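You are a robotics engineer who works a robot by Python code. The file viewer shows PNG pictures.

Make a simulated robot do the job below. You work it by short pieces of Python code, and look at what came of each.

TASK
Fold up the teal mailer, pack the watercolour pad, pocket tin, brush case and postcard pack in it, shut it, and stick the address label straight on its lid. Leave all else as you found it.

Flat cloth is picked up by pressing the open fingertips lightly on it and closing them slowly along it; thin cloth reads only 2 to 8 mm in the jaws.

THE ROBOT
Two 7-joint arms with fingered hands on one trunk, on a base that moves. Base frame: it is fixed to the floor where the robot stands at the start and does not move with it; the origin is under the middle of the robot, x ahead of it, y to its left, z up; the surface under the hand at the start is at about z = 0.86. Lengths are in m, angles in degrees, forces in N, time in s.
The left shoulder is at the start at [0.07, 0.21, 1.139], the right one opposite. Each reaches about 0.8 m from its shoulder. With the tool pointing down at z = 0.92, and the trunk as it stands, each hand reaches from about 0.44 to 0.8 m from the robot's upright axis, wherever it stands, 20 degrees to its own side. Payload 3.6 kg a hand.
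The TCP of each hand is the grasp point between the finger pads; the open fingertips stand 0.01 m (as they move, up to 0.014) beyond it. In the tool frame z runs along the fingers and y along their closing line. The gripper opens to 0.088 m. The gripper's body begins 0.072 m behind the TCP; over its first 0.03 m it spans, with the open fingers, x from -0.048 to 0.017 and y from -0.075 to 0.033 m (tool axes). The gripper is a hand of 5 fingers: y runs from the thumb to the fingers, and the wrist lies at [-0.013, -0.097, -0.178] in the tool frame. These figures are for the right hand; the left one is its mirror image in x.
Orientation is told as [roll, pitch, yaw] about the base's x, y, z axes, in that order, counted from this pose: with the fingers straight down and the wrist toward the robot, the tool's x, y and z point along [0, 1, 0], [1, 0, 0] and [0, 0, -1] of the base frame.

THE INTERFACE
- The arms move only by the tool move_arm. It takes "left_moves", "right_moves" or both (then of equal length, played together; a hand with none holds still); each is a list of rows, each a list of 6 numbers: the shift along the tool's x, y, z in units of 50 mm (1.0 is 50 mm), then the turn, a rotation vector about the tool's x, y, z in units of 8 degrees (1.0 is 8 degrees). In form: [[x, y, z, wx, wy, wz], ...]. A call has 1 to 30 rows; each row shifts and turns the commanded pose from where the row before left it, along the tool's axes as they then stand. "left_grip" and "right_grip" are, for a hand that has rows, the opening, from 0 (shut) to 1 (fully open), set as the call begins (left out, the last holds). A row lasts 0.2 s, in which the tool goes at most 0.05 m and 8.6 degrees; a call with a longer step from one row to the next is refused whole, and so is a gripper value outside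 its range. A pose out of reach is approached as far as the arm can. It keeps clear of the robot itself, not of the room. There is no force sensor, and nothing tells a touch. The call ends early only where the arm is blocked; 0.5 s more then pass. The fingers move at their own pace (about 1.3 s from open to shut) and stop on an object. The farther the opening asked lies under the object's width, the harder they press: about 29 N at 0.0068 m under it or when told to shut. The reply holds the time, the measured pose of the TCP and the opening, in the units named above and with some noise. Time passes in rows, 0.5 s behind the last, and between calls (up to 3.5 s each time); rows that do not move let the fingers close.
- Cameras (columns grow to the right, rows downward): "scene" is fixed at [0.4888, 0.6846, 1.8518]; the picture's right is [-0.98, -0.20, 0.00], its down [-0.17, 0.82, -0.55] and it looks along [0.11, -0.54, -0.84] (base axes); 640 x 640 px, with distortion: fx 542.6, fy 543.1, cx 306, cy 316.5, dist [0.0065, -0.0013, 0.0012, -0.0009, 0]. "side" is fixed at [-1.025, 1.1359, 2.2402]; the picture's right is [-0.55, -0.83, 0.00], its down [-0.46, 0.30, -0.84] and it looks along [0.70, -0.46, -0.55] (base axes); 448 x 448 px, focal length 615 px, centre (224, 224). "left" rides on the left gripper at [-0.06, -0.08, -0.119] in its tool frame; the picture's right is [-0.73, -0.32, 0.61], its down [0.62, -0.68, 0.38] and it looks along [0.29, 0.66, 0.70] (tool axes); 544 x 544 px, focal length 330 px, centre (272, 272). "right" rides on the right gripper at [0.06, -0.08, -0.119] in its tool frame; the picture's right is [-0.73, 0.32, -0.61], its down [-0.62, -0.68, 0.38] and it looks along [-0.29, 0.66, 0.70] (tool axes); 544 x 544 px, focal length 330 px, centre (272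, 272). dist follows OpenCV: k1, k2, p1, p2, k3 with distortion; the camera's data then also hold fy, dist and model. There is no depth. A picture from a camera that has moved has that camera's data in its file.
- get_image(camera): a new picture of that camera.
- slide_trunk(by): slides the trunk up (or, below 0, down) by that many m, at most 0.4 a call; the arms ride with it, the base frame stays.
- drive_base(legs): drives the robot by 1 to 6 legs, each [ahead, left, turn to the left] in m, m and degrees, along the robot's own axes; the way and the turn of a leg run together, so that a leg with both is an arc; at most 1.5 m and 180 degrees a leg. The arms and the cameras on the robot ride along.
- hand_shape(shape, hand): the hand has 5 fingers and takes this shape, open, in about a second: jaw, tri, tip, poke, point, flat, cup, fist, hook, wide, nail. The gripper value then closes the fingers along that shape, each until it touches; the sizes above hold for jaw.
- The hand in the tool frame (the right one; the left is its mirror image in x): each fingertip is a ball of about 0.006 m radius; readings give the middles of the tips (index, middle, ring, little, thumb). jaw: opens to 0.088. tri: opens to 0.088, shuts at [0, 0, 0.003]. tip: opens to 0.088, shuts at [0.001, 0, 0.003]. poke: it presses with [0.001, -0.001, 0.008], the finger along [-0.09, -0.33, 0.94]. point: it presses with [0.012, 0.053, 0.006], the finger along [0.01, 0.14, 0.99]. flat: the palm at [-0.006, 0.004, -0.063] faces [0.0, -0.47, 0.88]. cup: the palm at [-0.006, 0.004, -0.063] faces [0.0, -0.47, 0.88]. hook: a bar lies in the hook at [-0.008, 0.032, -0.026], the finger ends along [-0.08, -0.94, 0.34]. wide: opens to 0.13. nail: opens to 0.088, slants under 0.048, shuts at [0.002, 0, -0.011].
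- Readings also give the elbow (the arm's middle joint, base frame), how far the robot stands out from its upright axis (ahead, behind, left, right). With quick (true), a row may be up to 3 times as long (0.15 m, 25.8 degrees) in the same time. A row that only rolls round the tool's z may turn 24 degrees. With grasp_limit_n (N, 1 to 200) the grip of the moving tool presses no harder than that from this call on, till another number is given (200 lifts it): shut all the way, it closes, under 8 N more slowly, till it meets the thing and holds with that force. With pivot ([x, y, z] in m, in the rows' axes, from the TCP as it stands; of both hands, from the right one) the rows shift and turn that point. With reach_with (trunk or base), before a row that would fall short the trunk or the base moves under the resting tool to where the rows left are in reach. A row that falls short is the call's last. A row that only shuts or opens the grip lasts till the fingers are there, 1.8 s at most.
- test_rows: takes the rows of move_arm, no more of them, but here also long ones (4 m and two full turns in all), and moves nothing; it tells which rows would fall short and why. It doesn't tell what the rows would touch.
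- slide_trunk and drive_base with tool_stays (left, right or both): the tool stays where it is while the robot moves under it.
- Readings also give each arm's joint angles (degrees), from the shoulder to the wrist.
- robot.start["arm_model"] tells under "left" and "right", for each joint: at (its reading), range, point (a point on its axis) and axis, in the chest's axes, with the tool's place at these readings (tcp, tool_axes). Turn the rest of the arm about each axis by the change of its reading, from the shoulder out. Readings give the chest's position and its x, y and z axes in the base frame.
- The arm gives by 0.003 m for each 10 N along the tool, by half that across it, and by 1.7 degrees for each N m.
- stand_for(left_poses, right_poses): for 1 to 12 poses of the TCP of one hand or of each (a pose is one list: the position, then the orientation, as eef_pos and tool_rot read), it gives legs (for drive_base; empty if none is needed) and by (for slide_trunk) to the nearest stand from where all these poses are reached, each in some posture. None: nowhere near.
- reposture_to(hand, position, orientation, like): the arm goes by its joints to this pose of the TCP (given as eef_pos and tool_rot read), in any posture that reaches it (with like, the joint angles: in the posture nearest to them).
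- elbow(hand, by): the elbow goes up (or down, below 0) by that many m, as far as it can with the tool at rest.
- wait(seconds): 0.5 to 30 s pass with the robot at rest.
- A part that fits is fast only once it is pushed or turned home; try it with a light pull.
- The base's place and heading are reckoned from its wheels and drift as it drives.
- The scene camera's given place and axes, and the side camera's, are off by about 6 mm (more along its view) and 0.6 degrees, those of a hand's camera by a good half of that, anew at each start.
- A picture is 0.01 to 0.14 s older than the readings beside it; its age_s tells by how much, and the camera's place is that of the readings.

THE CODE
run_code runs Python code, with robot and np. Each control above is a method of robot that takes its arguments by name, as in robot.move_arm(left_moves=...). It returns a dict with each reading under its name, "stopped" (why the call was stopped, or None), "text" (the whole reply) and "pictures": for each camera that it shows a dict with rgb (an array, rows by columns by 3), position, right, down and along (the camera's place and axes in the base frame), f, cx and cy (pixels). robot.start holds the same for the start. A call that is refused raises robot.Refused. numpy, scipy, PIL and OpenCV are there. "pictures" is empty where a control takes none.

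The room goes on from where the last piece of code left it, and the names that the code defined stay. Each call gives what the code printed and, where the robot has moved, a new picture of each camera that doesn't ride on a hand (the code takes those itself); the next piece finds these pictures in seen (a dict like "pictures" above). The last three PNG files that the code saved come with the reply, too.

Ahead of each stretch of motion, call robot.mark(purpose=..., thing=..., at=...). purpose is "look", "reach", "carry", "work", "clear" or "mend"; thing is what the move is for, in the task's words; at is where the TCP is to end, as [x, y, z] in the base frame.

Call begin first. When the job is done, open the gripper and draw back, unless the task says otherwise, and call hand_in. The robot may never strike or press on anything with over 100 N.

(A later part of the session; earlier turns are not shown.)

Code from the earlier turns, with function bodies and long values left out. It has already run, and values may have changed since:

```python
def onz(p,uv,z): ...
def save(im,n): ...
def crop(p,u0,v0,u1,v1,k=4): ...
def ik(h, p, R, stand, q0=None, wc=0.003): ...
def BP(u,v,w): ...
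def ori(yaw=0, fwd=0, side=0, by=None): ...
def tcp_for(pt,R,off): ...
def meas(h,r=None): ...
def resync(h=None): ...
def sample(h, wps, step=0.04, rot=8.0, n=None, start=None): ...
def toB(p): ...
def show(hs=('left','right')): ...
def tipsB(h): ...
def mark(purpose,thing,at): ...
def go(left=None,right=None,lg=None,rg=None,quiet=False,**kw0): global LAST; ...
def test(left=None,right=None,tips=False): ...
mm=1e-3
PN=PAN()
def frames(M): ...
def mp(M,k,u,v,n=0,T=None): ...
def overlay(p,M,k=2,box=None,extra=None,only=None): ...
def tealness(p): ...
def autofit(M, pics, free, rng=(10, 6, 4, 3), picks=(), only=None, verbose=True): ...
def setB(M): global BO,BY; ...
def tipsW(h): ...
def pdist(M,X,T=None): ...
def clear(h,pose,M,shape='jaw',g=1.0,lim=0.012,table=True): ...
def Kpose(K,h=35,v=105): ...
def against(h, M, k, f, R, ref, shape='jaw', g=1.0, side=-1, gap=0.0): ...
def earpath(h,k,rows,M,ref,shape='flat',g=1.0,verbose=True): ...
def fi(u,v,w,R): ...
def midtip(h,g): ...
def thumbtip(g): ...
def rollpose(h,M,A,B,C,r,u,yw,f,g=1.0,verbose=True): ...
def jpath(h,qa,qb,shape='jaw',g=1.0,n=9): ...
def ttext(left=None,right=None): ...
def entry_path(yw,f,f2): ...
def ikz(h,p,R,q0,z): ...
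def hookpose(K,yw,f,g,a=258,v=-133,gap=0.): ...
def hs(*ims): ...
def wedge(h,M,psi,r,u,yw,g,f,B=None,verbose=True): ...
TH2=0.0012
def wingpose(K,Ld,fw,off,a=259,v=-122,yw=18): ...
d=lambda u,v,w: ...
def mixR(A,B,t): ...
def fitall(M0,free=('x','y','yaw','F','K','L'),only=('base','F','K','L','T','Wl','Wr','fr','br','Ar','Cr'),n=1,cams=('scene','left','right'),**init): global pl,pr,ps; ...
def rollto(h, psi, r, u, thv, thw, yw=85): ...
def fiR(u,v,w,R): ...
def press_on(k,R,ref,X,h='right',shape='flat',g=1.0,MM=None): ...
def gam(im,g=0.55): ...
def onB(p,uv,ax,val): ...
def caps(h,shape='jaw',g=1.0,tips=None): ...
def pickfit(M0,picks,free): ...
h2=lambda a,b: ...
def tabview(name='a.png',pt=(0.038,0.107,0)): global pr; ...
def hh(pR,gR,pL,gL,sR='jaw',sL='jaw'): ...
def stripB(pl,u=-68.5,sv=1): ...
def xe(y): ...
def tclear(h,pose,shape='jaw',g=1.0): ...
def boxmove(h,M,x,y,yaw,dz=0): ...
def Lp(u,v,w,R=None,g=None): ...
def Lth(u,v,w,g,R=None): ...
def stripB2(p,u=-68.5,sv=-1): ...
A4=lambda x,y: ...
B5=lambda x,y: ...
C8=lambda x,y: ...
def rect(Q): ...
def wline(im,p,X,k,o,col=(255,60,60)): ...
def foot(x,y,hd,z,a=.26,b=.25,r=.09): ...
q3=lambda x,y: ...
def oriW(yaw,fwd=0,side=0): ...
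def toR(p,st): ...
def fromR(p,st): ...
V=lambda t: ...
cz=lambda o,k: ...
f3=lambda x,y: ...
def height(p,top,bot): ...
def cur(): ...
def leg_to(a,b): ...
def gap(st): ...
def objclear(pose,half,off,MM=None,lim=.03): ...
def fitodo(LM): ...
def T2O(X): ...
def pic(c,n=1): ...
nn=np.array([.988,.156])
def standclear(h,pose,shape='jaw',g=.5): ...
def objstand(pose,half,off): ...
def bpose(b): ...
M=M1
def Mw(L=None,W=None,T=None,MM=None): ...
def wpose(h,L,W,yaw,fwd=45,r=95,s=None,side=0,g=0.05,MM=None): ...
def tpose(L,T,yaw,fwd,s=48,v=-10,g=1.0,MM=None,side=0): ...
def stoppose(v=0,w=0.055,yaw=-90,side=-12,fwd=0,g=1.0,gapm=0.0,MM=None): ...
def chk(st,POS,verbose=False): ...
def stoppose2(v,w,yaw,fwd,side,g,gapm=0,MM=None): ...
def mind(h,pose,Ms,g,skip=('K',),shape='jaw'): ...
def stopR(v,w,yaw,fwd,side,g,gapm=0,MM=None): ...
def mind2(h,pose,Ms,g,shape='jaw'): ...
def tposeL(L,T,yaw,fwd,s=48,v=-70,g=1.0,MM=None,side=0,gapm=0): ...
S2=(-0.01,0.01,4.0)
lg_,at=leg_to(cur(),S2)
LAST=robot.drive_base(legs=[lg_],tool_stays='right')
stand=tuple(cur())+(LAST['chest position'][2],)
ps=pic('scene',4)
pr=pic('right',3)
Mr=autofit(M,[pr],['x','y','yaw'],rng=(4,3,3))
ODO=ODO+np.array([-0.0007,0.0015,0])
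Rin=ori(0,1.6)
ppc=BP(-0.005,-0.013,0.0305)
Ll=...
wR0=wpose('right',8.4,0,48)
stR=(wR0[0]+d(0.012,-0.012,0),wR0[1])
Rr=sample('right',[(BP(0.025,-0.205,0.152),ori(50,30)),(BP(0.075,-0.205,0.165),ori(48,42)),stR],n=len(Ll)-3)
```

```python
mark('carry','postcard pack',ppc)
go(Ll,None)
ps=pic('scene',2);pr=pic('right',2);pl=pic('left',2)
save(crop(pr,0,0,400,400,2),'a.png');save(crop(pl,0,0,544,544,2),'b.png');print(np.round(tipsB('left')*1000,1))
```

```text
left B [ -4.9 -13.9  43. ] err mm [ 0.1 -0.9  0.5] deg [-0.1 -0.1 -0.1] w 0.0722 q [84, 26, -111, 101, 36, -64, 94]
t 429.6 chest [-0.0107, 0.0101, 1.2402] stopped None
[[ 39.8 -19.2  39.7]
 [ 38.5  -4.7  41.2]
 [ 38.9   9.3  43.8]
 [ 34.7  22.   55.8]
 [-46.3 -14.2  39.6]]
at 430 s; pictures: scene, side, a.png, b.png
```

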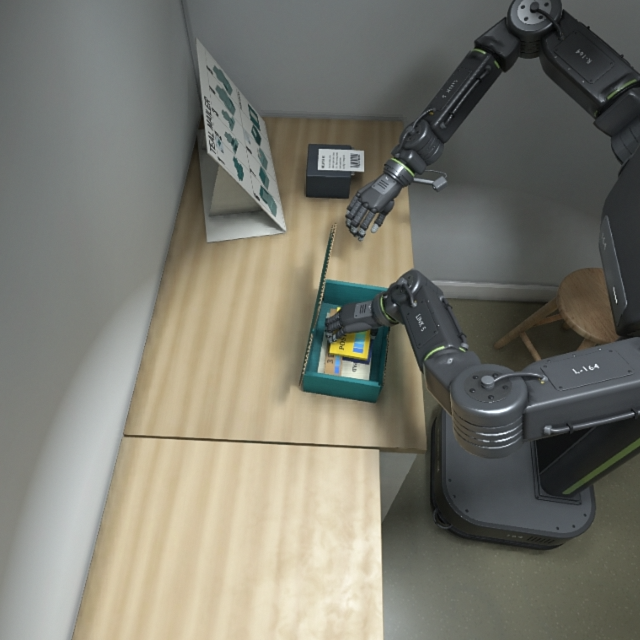

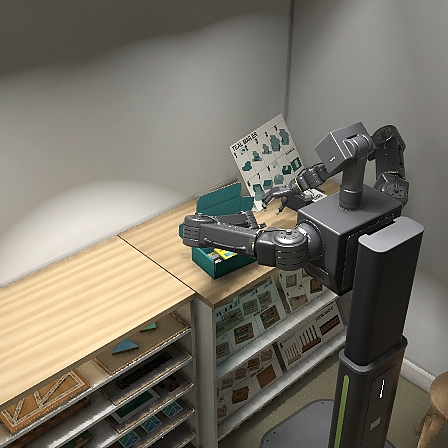

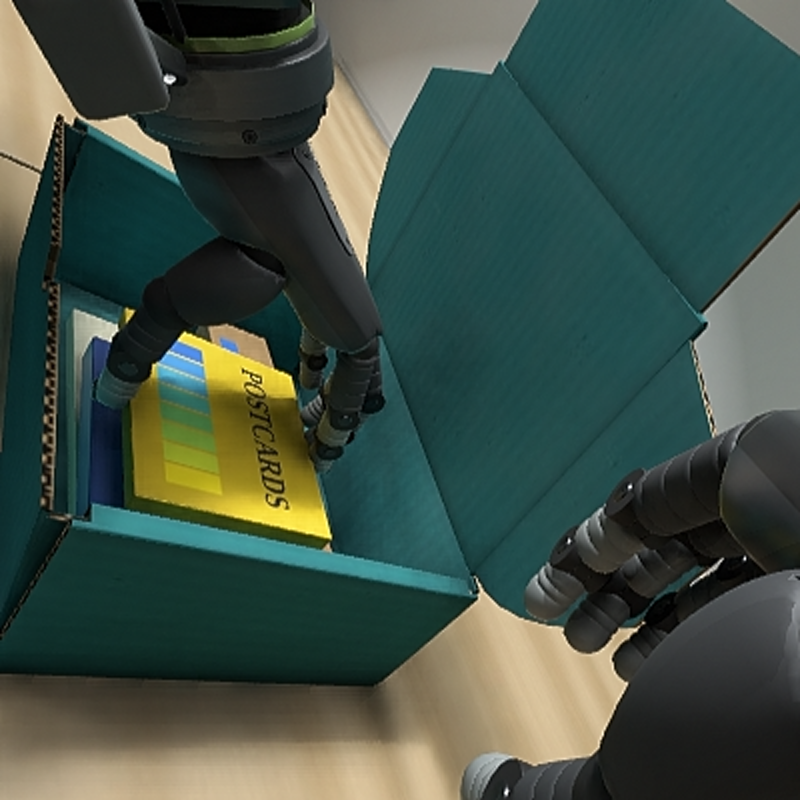

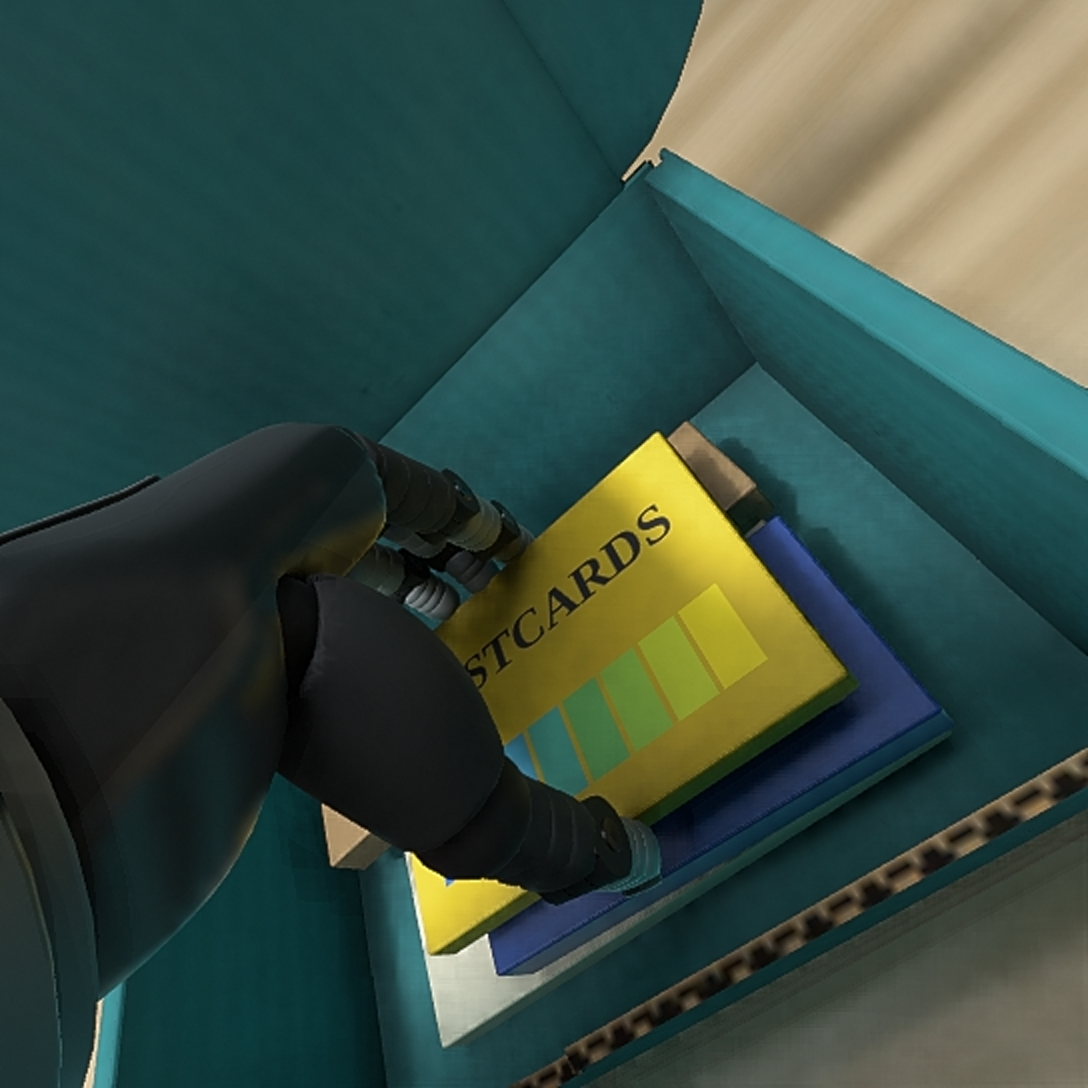

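```python
ppc=BP(-0.005,-0.013,0.0305)
La=sample('left',[(ppc,Rin)],n=2)
wL0=wpose('left',8.4,0,48);stL=(wL0[0]+d(0.012,0.012,0),wL0[1])
Lb=sample('left',[(BP(-0.007,-0.012,0.055),Rin,0.025),(BP(-0.015,-0.003,0.092),Rin),(BP(-0.028,0.05,0.12),ori(-6,5))],start=(ppc,Rin))
Lc=sample('left',[(BP(-0.025,0.14,0.138),ori(-24,16)),(BP(0.02,0.205,0.152),ori(-40,30)),(BP(0.072,0.207,0.165),ori(-48,42)),stL],start=Lb[-1])
Rr=sample('right',[(BP(0.025,-0.205,0.152),ori(50,30)),(BP(0.075,-0.205,0.165),ori(48,42)),stR],n=len(Lc))
print([clear('left',b,M,'jaw',1,0.012) for b in Lb]);print([clear('left',b,M,'jaw',max(0.05,1-.2*i),0.015) for i,b in enumerate(Lc)]);print([standclear('right',b,'jaw',0.2) for b in Rr[-3:]])
if test(La+Lb+Lc,Rr):
    mark('carry','postcard pack',ppc)
    go(La,None,quiet=True);show(['left'])
    mark('clear','postcard pack',Lb[-1][0])
    go([La[-1]]*2,None,lg=0.67,quiet=True);tb=tipsB('left');print(np.round(tb*1000,1))
    if tb[1][0]-tb[4][0]>0.094:
        go(Lb,None,quiet=True)
        mark('reach','mailer lid wings',stL[0])
        go(Lc,Rr,lg=0.03,rg=0.03,grasp_limit_n=200)
ps=pic('scene',4);pr=pic('right',2);pl=pic('left',2)
save(overlay(ps,M,5,(270,190,430,440)),'a.png');save(np.hstack([overlay(pl,M,1.5 if False else 2),overlay(pr,M,2)]),'b.png')
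for h in('left','right'): print(np.round((tipsW(h)-meas(h)[0])@meas(h)[1]*1000,1))
```

```text
['F:thumb 11', 'F:thumb 8', '', '']
['', '', '', '', '', '', '', '', '']
['stand:little 166', 'stand:little 163', 'stand:little 162']
left B [ -4.7 -13.9  31.8] err mm [ 0.3 -0.9  1.3] deg [-0.1 -0.1 -0.1] w 0.0719 q [82, 25, -111, 100, 35, -64, 94]
t 430.5 chest [-0.0131, 0.0109, 1.2401] stopped None
[[ 43.2 -18.5  31. ]
 [ 45.   -4.1  30.4]
 [ 44.5  10.3  33. ]
 [ 42.1  22.7  48.6]
 [-56.8 -12.9  28.9]]
left B [ 94.5 171.6 169.1] err mm [-0.6 -1.6  1.8] deg [ 0.3  0.3 -0. ] w 0.0337 q [92, 52, -123, 74, 39, 36, 51]
right B [  94.8 -173.9  169.7] err mm [-0.3 -0.6  2.4] deg [-0.   0.1 -0.1] w 0.0038 q [68, 52, -85, 92, 27, 6, 48]
t 437.1 chest [-0.011, 0.0122, 1.2345] stopped None
[[ -4.8   7.4   4.1]
 [  8.    8.    2.4]
 [ 23.1   7.9   0.1]
 [ 35.4  10.6 -10. ]
 [ -0.3 -39.3   3.4]]
[[  5.2   7.5   3.4]
 [ -8.8   8.1   2.5]
 [-22.3   9.7   0.5]
 [-35.3  10.4 -10.2]
 [ -0.3  -8.5   2.7]]
at 438 s; pictures: scene, side, a.png
```

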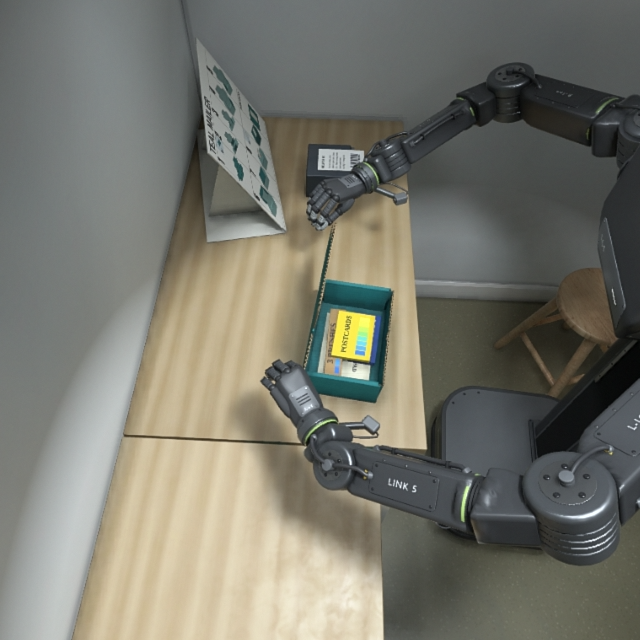

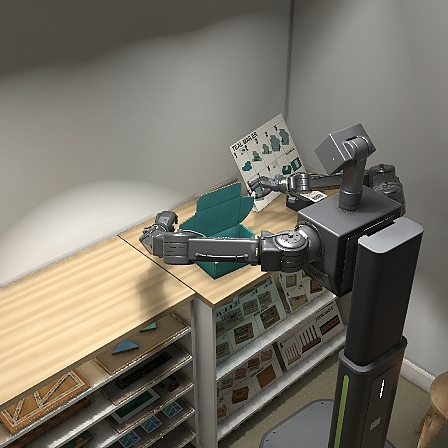

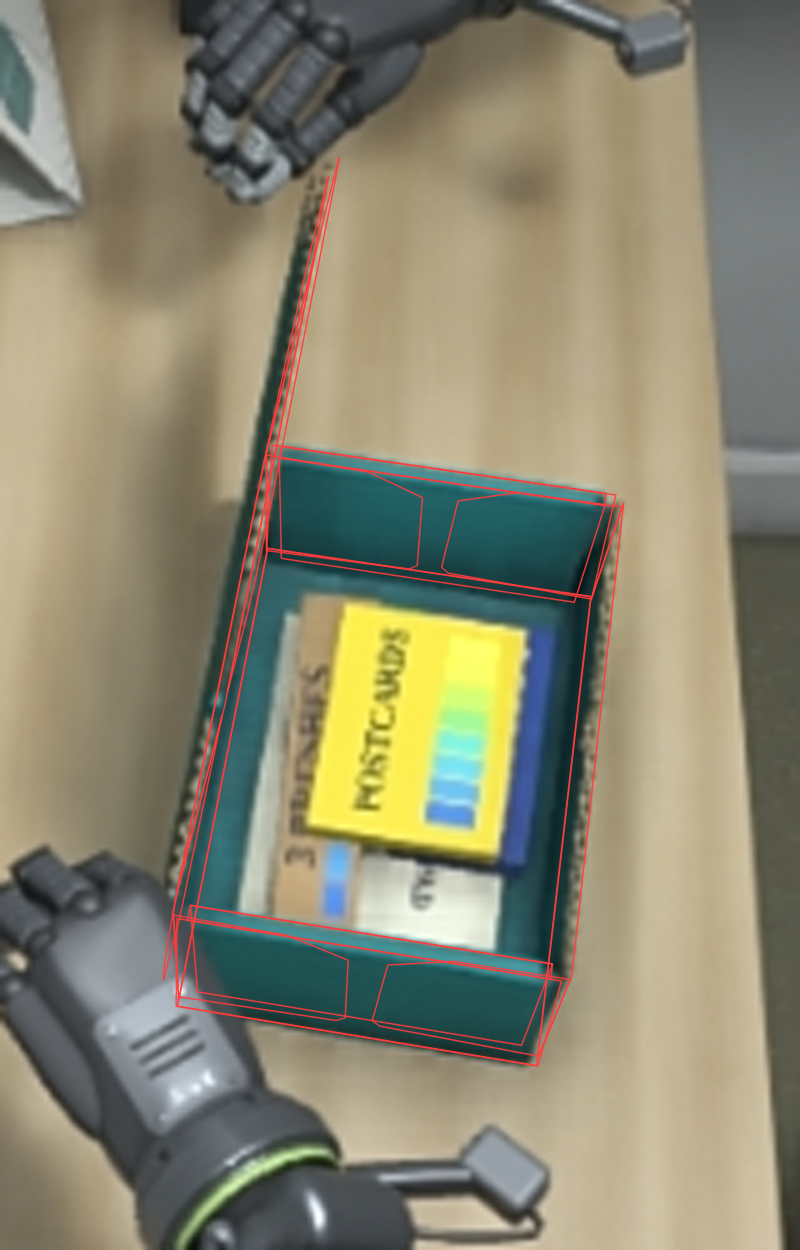

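```python
pl=pic('left',2);pr=pic('right',2)
save(overlay(pl,M,2,extra=list(tipsW('left'))),'a.png');save(overlay(pr,M,2,extra=list(tipsW('right'))),'b.png')
print(np.round(tipsB('left')*1000,1),LAST['left_width'],LAST['time_s'])
```

```text
[[ 96.4 162.4 171.4]
 [105.4 171.5 173. ]
 [115.5 182.9 174.6]
 [121.2 194.9 183.7]
 [ 77.2 190.5 139.1]] 0.0337 437.1
at 438 s; pictures: a.png, b.png
```

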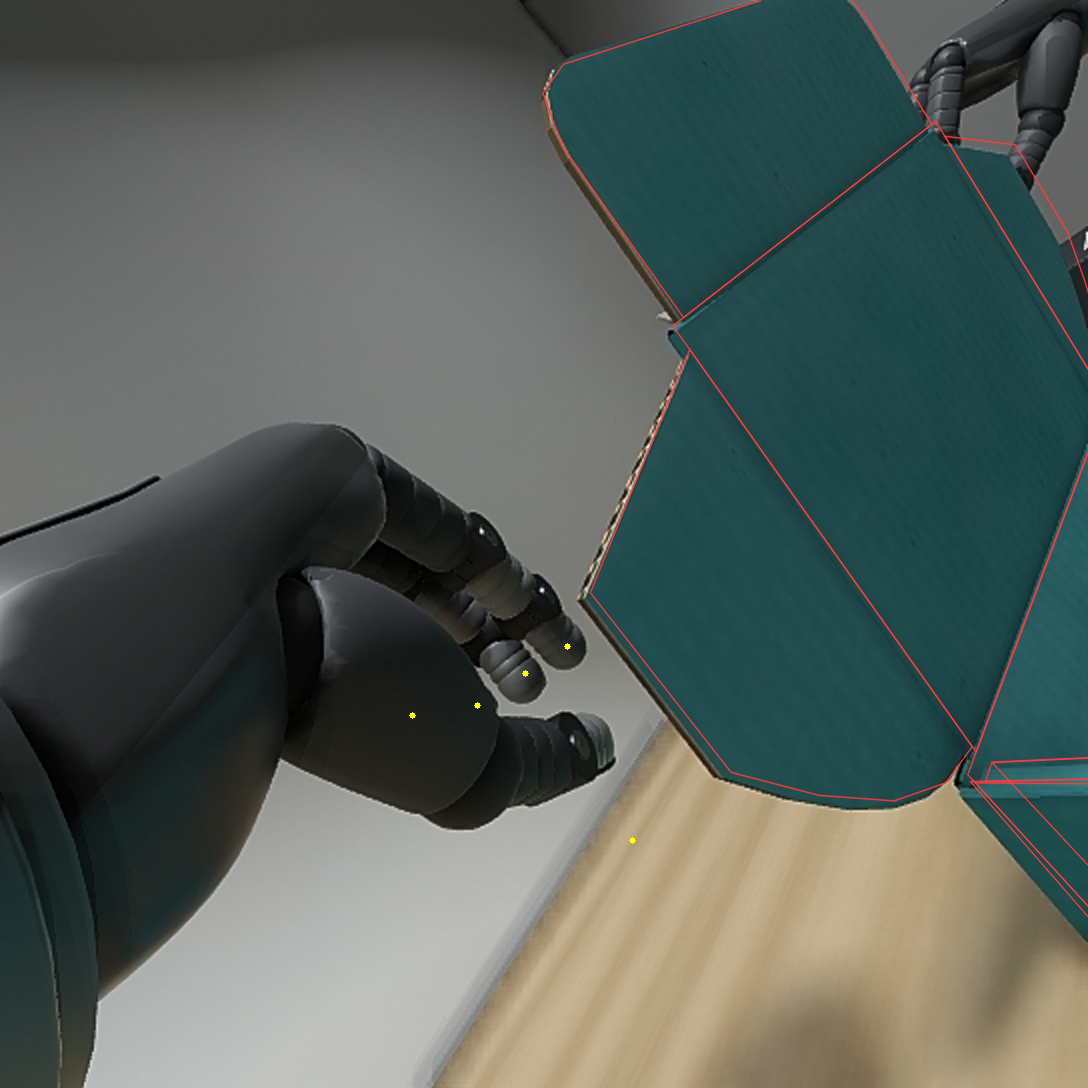

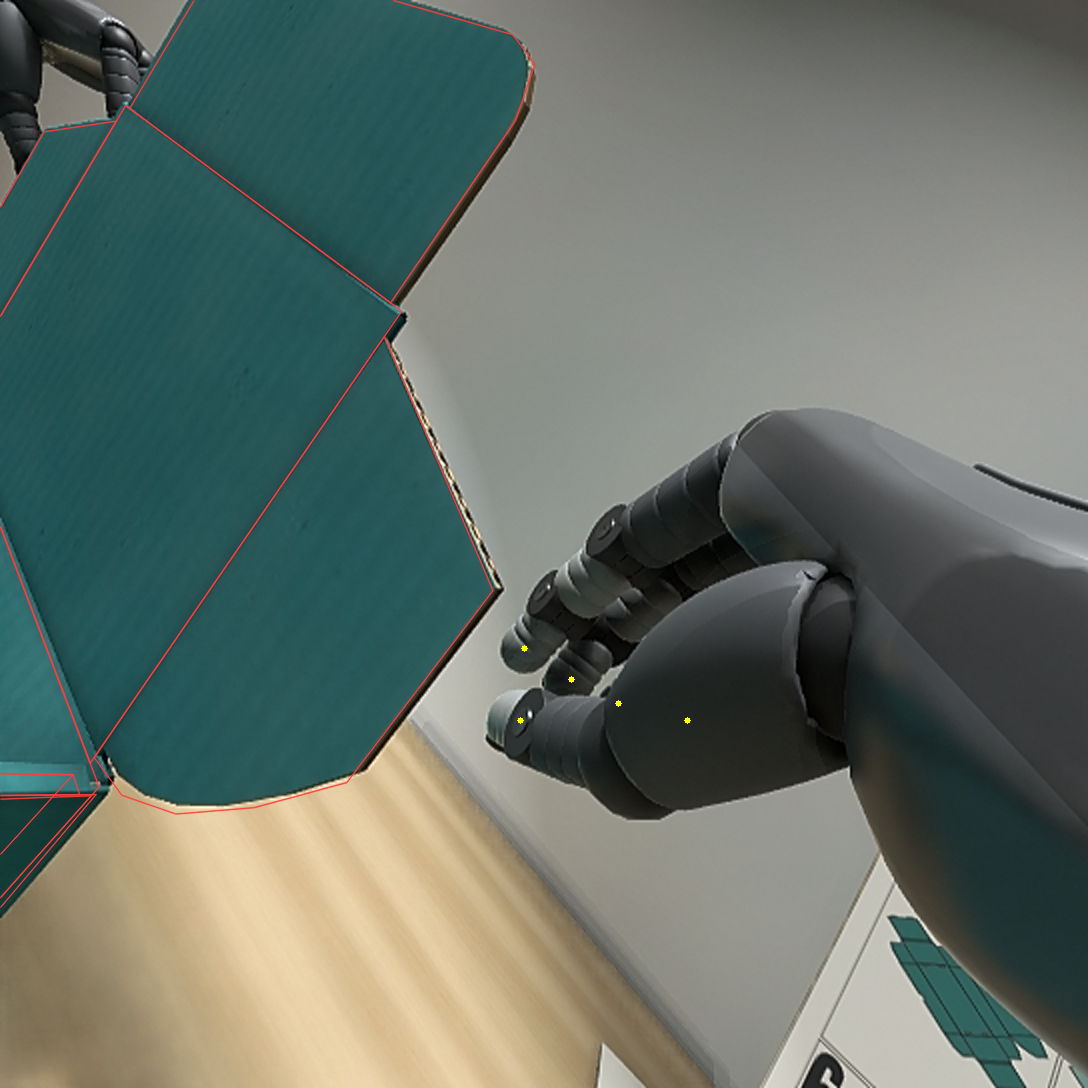

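```python
def yawW(W): return np.interp(W,[0,30,100],[48,48,66])
def wpath(h,seq,MM=None): return [wpose(h,L,W,yawW(W),MM=MM) for L,W in seq]
seq=[(8.4,w) for w in(0,9,18,27,36,46,56)]
Lw=wpath('left',seq);Rw=wpath('right',seq)
for a,b in zip(Lw,Rw): print(np.round(toB(a[0])*1000),np.round(toB(b[0])*1000))
if test(Lw,Rw):
    mark('work','mailer lid wings',wpose('right',50,98,66)[0])
    go(Lw,Rw)
ps=pic('scene',3);pr=pic('right',2);pl=pic('left',2)
M2=Mw(8.4,56)
save(overlay(ps,M2,5,(270,190,430,440)),'a.png');save(overlay(pl,M2,2),'b.png');save(overlay(pr,M2,2),'c.png')
```

```text
[ 83. 161. 167.] [  83. -161.  167.]
[ 72. 161. 166.] [  72. -161.  166.]
[ 61. 159. 165.] [  61. -159.  165.]
[ 51. 156. 164.] [  51. -156.  164.]
[ 42. 151. 163.] [  42. -151.  163.]
[ 36. 147. 162.] [  36. -147.  162.]
[ 31. 142. 161.] [  31. -142.  161.]
left B [ 29.9 140.7 160. ] err mm [-1.  -1.4 -1.2] deg [ 0.1  0.2 -0.2] w 0.0028 q [93, 59, -122, 89, 35, 35, 47]
right B [  31.1 -143.   162.5] err mm [ 0.1 -0.9  1.3] deg [ 0.4  0.2 -0.1] w 0.0048 q [63, 55, -82, 103, 26, 4, 45]
t 440.1 chest [-0.011, 0.0121, 1.2345] stopped None
at 440 s; pictures: scene, side, a.png, b.png, c.png
```

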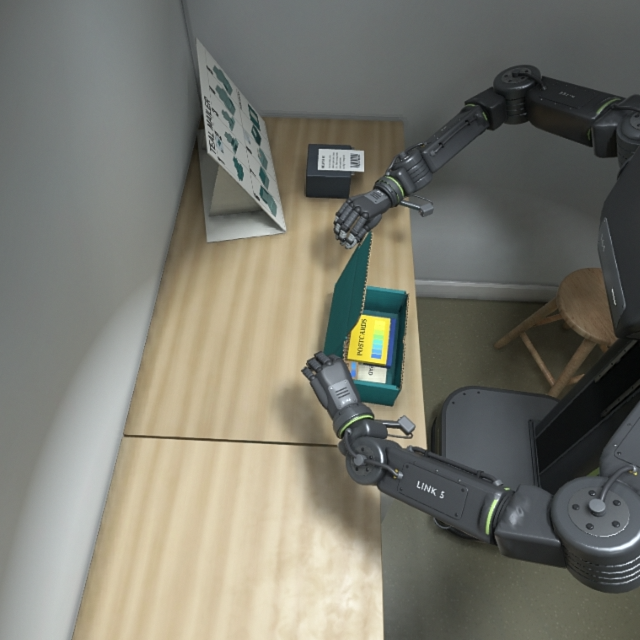

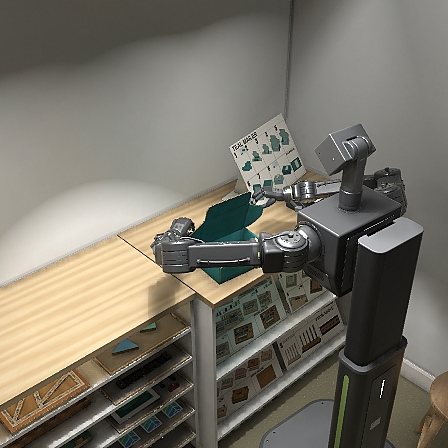

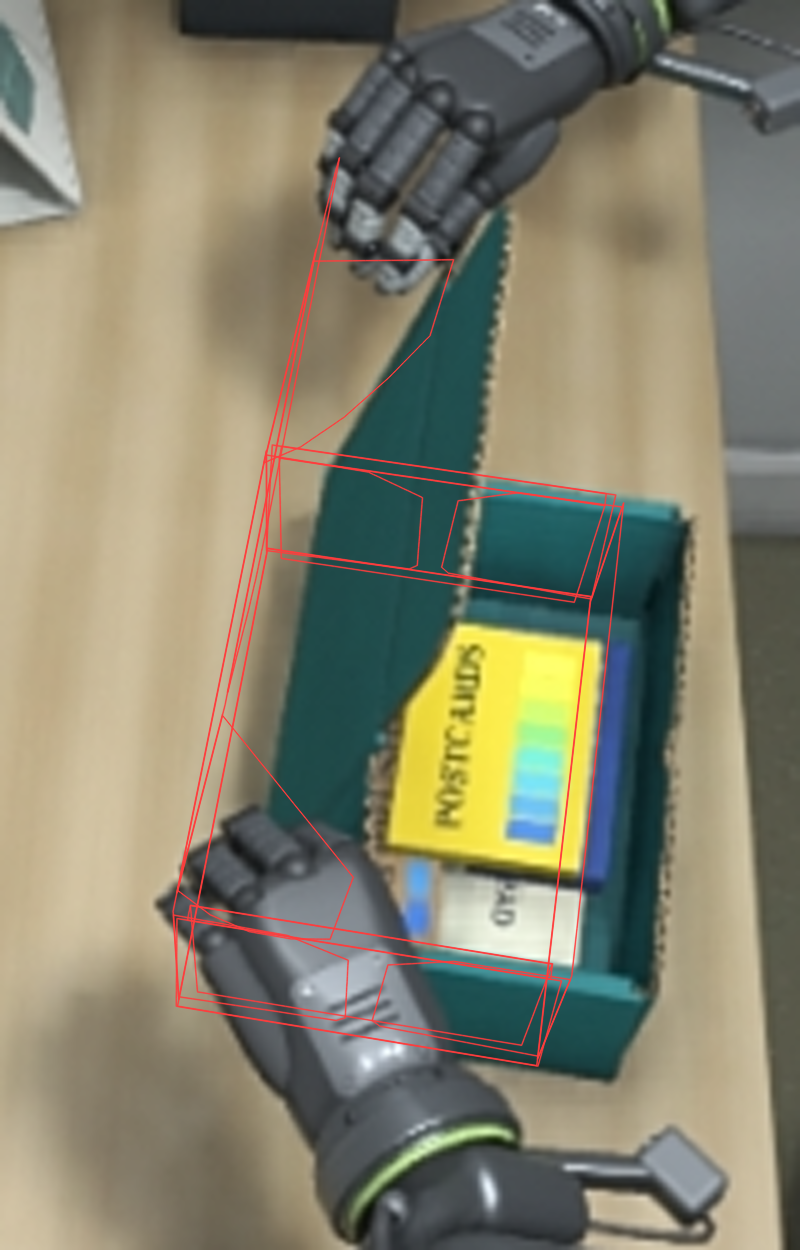

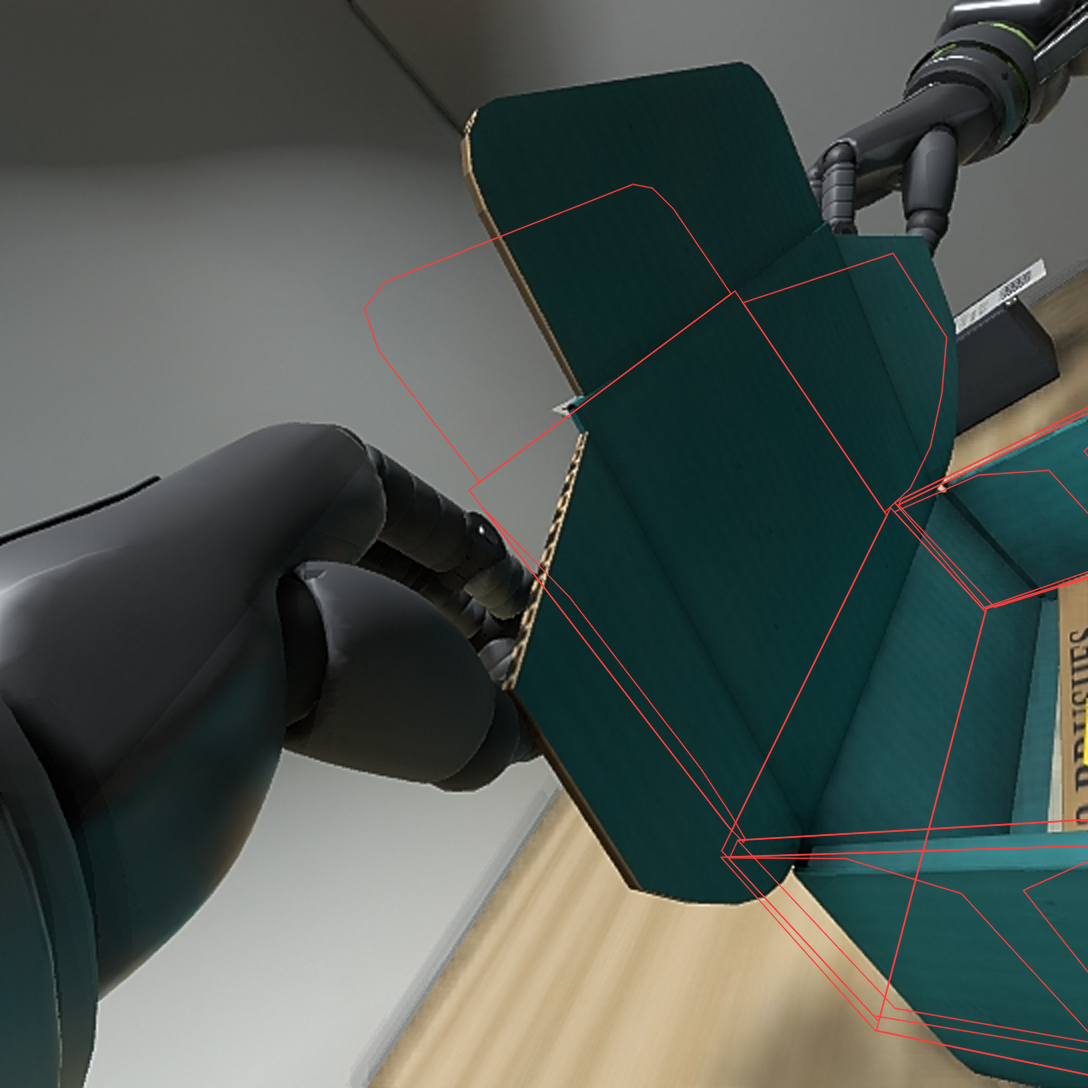

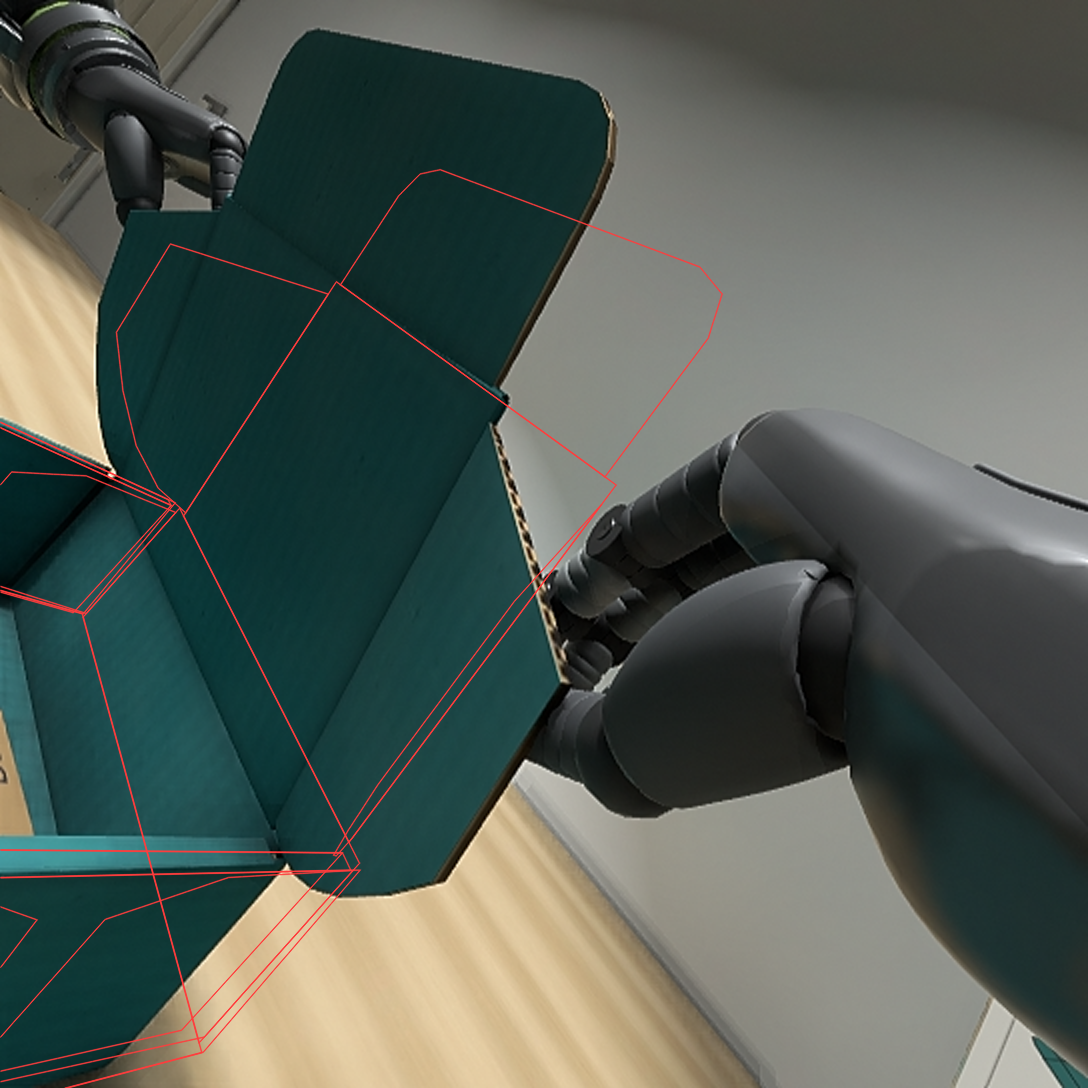

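```python
picks=[(pl,'L',(287,102.5),h2(577,403)),(pl,'L',(287,-102.5),h2(826,224)),(pl,'Wl',(256,168.5),h2(512,688)),(pl,'Wl',(208,168.5),h2(636,888)),(pl,'Wr',(256,-168.5),h2(924,237)),(pl,'K',(147,105),h2(797,860)),
(pr,'L',(287,-102.5),h2(506,395)),(pr,'L',(287,102.5),h2(232,198)),(pr,'Wr',(256,-168.5),h2(567,685)),(pr,'Wr',(208,-168.5),h2(443,880)),(pr,'Wl',(256,168.5),h2(130,211)),(pr,'K',(147,-105),h2(281,860)),
(ps,'base',(-72,113),cz((270,190),5)(612,1078)),(ps,'F',(-147,-110.5),cz((270,190),5)(692,520))]
M2=pickfit(M,picks,['x','y','yaw','L','Wl','Wr'])
M2=autofit(M2,[ps,pl,pr],['x','y','yaw','L','Wl','Wr','T'],rng=(4,3,3))
save(overlay(ps,M2,5,(270,190,430,440)),'a.png');save(overlay(pl,M2,2),'b.png');save(overlay(pr,M2,2),'c.png')
for h in('left','right'):
    T_=frames(M2)['Wl' if h=='left' else 'Wr'];print(np.round((tipsW(h)-T_[1])@T_[0]*1000,1));print(clear(h,meas(h),M2,'jaw',0.04))
print('front corners n',[round(float(mp(M2,'base',-72,v)[:2]@nn[:2]),3) for v in(-113,113)])
```

```text
{'x': 0.4965, 'y': 0.1064, 'yaw': 2.5302, 'L': 18.967, 'Wl': 12.3112, 'Wr': 14.2256} [ -3.3   0.2  -0.5  -2.5  -0.6   0.8   1.3   0.5  -2.4  -0.9   0.5  -9.2
  -0.5   0.7  -2.3  -0.6   0.1   1.2  -1.    3.1   0.5   1.7   0.1 -11.3
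   0.4   0.1  -1.2  -1.5]
{'x': np.float64(0.4969), 'y': np.float64(0.1071), 'yaw': np.float64(2.3), 'L': np.float64(19.0), 'Wl': np.float64(14.4), 'Wr': np.float64(15.7), 'T': np.float64(-2.9)} n {'base': 9, 'F': 37, 'K': 25, 'L': 56, 'T': 45, 'Wl': 47, 'fl': 7, 'Al': 34, 'Bl': 7, 'Cl': 7, 'Wr': 45, 'br': 6, 'fr': 6, 'Ar': 33, 'Br': 20, 'Cr': 21, 'bl': 4} med 0.49
[[235.4 123.7 -18.6]
 [234.  128.7 -30.4]
 [232.1 135.5 -44. ]
 [238.6 144.  -56. ]
 [227.4 135.8 -15.3]]
Wl:thumb -4
[[ 239.5 -133.3  -19.2]
 [ 237.1 -138.5  -32.1]
 [ 236.3 -143.5  -44.8]
 [ 242.1 -154.2  -56.5]
 [ 231.7 -145.6  -15.7]]
Wr:thumb -0
front corners n [0.423, 0.449]
at 440 s; pictures: a.png, b.png, c.png
```

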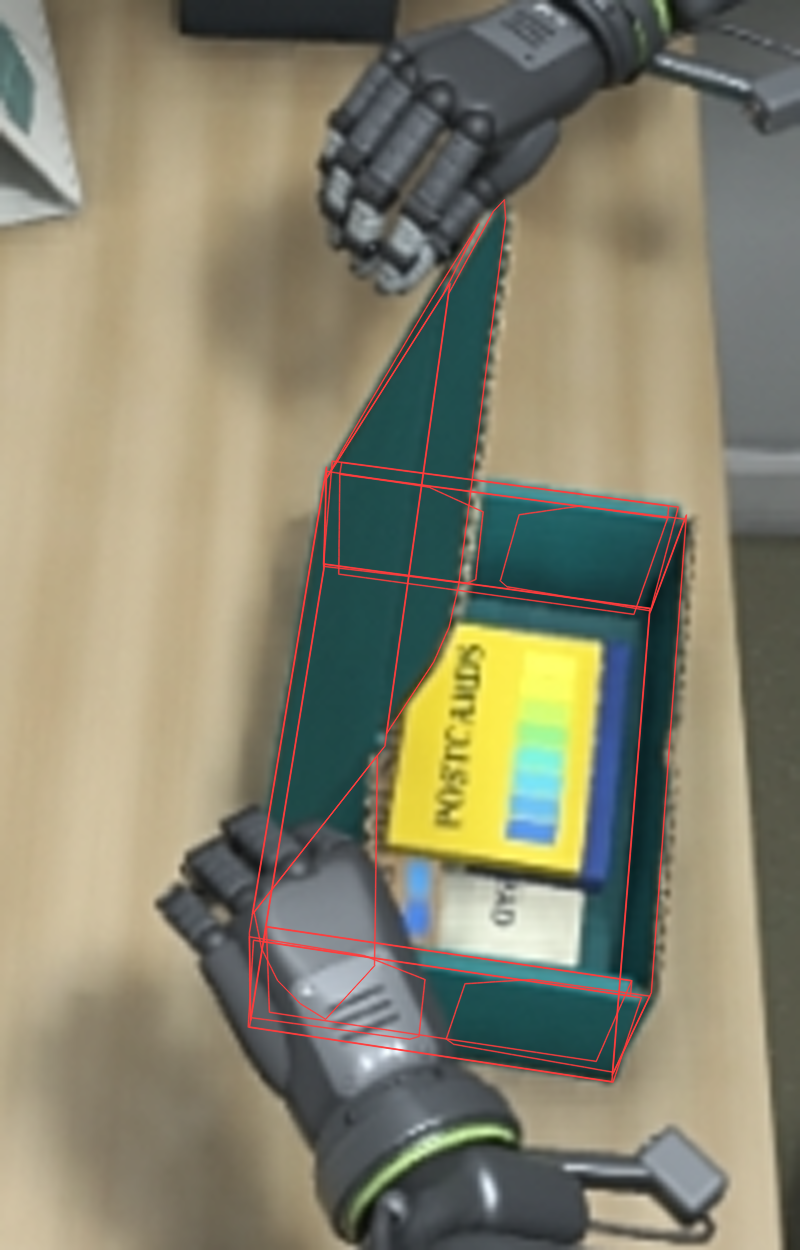

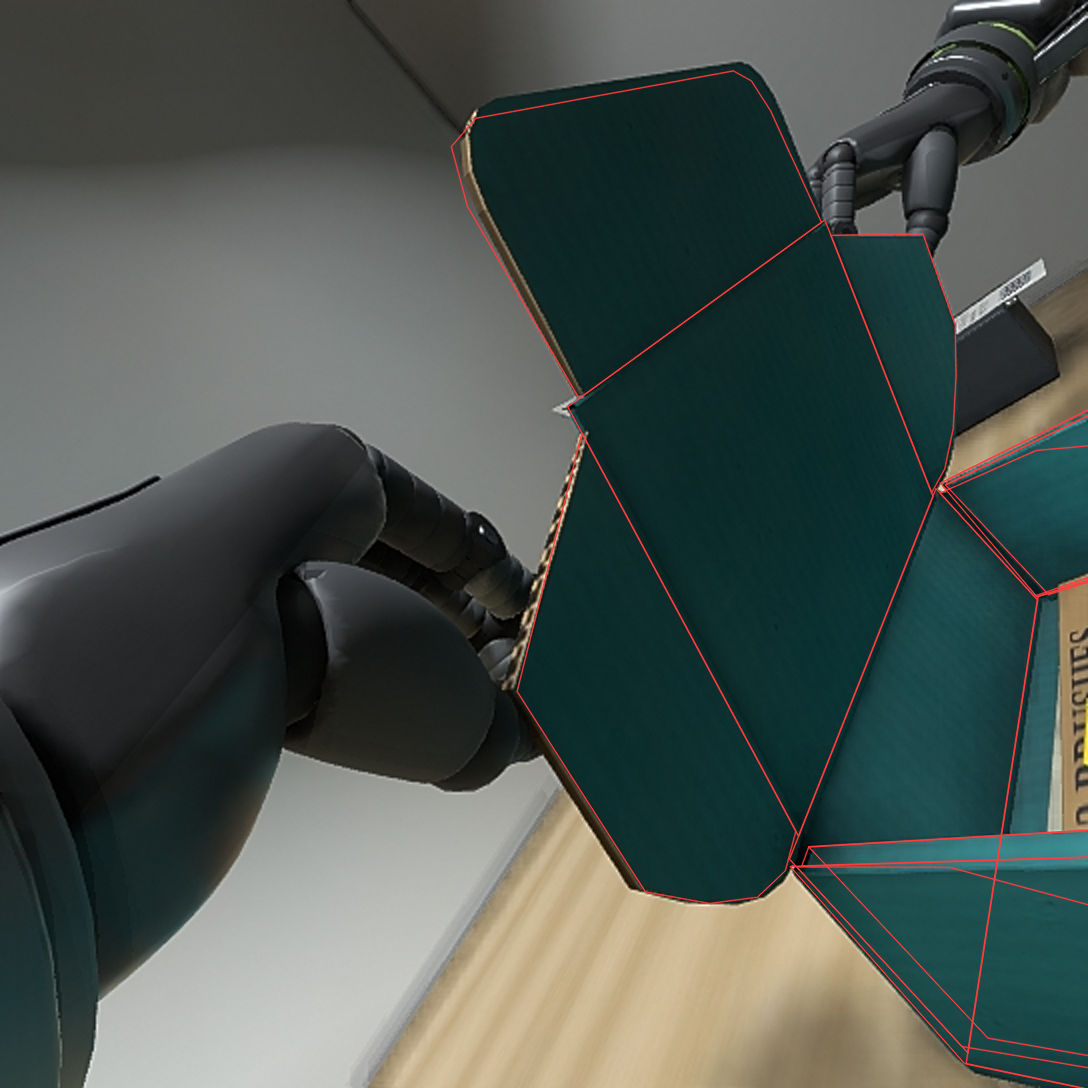

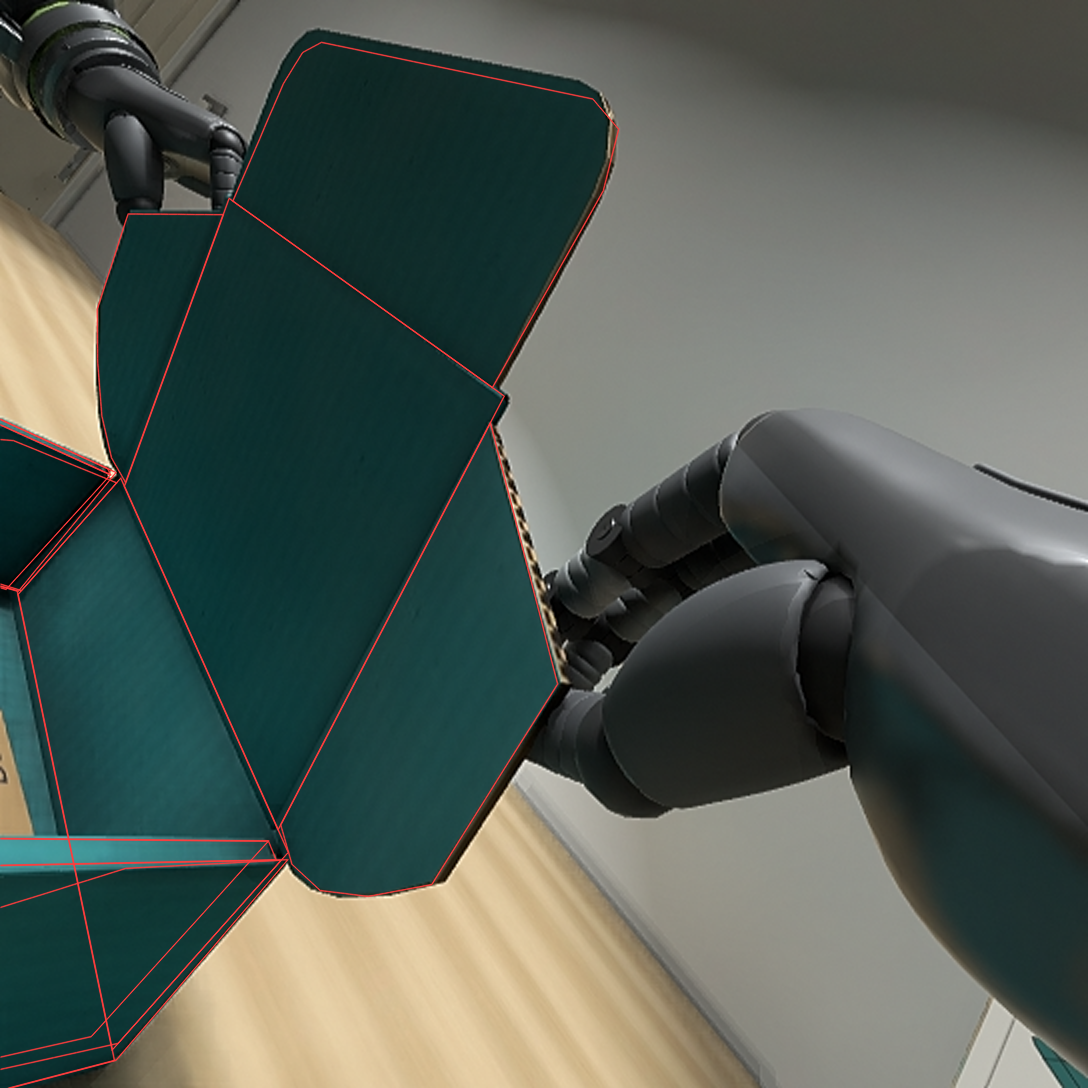

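```python
M=M2;M['T']=0;setB(M)
def wpose2(h,L,W,yaw,fwd=45,r=90,e=17,gapm=0,g=0.04,MM=None):
    sg=1 if h=='left' else -1;k='Wl' if h=='left' else 'Wr';m_=Mw(L,W,MM=MM);T_=frames(m_)
    R=ori(-sg*yaw,fwd,0);E=mp(m_,k,147+r,sg*168.5,T=T_);ax=T_[k][0][:,0]
    wd=mp(m_,k,147+r,sg*102.5,T=T_)-E;wd/=np.linalg.norm(wd);nrm=-T_[k][0][:,2]
    hd=R@np.array([sg*0.006,0.02,0.05]);hd=hd-ax*(hd@ax);hd/=np.linalg.norm(hd)
    dr=hd if hd@nrm>0 else wd
    out=np.cross(ax,dr);out*=np.sign(out@nrm) if abs(out@nrm)>.2 else np.sign(out@d(0,sg,0))
    p=tcp_for(E+dr*e*mm,R,np.array([0,0,.003]));N,X,rr=caps(h,'jaw',g)
    for t in np.arange(0.04,-0.02,-0.0004):
        D=pdist1(m_,k,X@R.T+p+out*t,T_)-rr
        if D.min()<=gapm: break
    i=D.argmin();wpose2.info=(str(N[i]),np.round(((X[i]@R.T+p+out*t)-T_[k][1])@T_[k][0]*1000).tolist())
    return (p+out*t,R)
def pdist1(m_,k,X,T_):
    R,t=T_[k];Y=(X-t)@R;G=np.array(PN[k][3])*mm;Bv=np.roll(G,-1,0)-G
    dd=Y[:,None,:2]-G[None];t2=np.clip((dd*Bv).sum(2)/(Bv**2).sum(1),0,1);de=np.linalg.norm(dd-t2[...,None]*Bv,axis=2).min(1)
    cr=Bv[None,:,0]*dd[...,1]-Bv[None,:,1]*dd[...,0];ins=np.all(cr>=0,1)|np.all(cr<=0,1)
    return np.sqrt(np.where(ins,0,de)**2+Y[:,2]**2)-TH2
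seq=[(12,8,14),(13,20,14),(14,32,15),(14,44,18),(14,56,24),(14,68,32),(14,80,42),(15,90,50),(17,98,55)]
for L,W,y in seq:
    p_=wpose2('right',L,W,y);r1=ik('right',p_[0],p_[1],stand,LAST['right_joint angles']);inf=wpose2.info;q_=wpose2('left',L,W,y);r2=ik('left',q_[0],q_[1],stand,LAST['left_joint angles'])
    print(L,W,y,np.round(toB(p_[0])*1000),inf,clear('right',p_,Mw(L,W),'jaw',.04,.02),round(r1[2]),round(r2[2]),np.round(r2[0]))
show()
```

```text
12 8 14 [  65. -173.  166.] ('thumb', [237.0, -176.0, -3.0]) Wr:thumb -0 26 17 [  77.   67. -104.  113.  147.   35.  -64.]
13 20 14 [  50. -169.  164.] ('thumb', [238.0, -175.0, -4.0]) Wr:thumb -0 24 17 [  74.   69. -102.  116.  147.   36.  -66.]
14 32 15 [  37. -163.  161.] ('thumb', [238.0, -174.0, -6.0]) Wr:thumb -0 22 18 [  72.   70. -100.  118.  146.   37.  -66.]
14 44 18 [  27. -154.  158.] ('thumb', [238.0, -172.0, -7.0]) Wr:thumb -0 21 21 [ 70.  71. -99. 120. 143.  35. -65.]
14 56 24 [  18. -141.  157.] ('thumb', [238.0, -170.0, -8.0]) Wr:thumb -0 21 25 [ 69.  72. -98. 119. 137.  28. -60.]
14 68 32 [  14. -133.  156.] ('index', [242.0, -146.0, -7.0]) Wr:index -0 22 28 [ 62.  72. -90. 116. 121.  17. -48.]
14 80 42 [   9. -126.  155.] ('index', [242.0, -148.0, -7.0]) Wr:index -0 26 33 [ 43.  70. -65. 111.  31.   6.  37.]
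15 90 50 [   5. -119.  153.] ('index', [242.0, -151.0, -7.0]) Wr:index -0 29 38 [ 43.  68. -63. 106.  -6.  16.  73.]
17 98 55 [   1. -112.  150.] ('index', [243.0, -152.0, -7.0]) Wr:index -0 32 41 [ 44.  67. -64. 103. -11.  22.  77.]
left B [ 60.1 137.1 160. ] err mm [-1.1 -1.4 -1.2] deg [ 0.1  0.2 -0.2] w 0.0028 q [93, 59, -122, 89, 35, 35, 47]
right B [  56.7 -146.6  162.5] err mm [ 0.1 -0.9  1.3] deg [ 0.4  0.2 -0.1] w 0.0048 q [63, 55, -82, 103, 26, 4, 45]
t 440.1 chest [-0.011, 0.0121, 1.2345] stopped None
at 440 s; pictures: none, as the robot has not moved
```

```python
def wp2(h,seq): return [wpose2(h,L,W,y) for L,W,y in seq]
A_={h:sample(h,[wpose2(h,13,12,14)],n=5) for h in('left','right')}
for b in A_['right']: print(np.round(toB(b[0])*1000),clear('right',b,Mw(19,15),'jaw',.04,.03),'|',clear('right',b,Mw(11,8),'jaw',.04,.03))
s1=[(13,22,14),(14,31,15),(14,39,17),(14,47,19)]
Lw=wp2('left',s1);Rw=wp2('right',s1)
if test(A_['left']+Lw,A_['right']+Rw):
    mark('mend','mailer lid wings',A_['right'][-1][0])
    go(A_['left'],A_['right'])
pr=pic('right',2);pl=pic('left',2);M2=Mw(13,12)
save(overlay(pl,M2,2),'b.png');save(overlay(pr,M2,2),'c.png')
```

```text
[  57. -151.  162.] Wr:thumb -2 | Wr:thumb -7
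[  58. -156.  163.] Wr:thumb -1 | Wr:thumb -7
[  58. -161.  164.] Wr:thumb -1 | Wr:thumb -6
[  59. -167.  164.] Wr:thumb 1 | Wr:thumb -5
[  59. -172.  165.] Wr:thumb 2 | Wr:thumb -2
left B [ 58.3 171.2 164.6] err mm [-0.8 -0.8 -0.7] deg [ 0.1  0.2 -0. ] w 0.0024 q [72, 69, -98, 116, 149, 35, -68]
right B [  59.  -172.5  166.1] err mm [-0.1 -0.6  0.8] deg [ 0.1 -0.1  0.1] w 0.0048 q [20, 34, -36, 120, -12, -47, 49]
t 441.9 chest [-0.012, 0.0117, 1.2369] stopped None
at 442 s; pictures: scene, side, b.png, c.png
```

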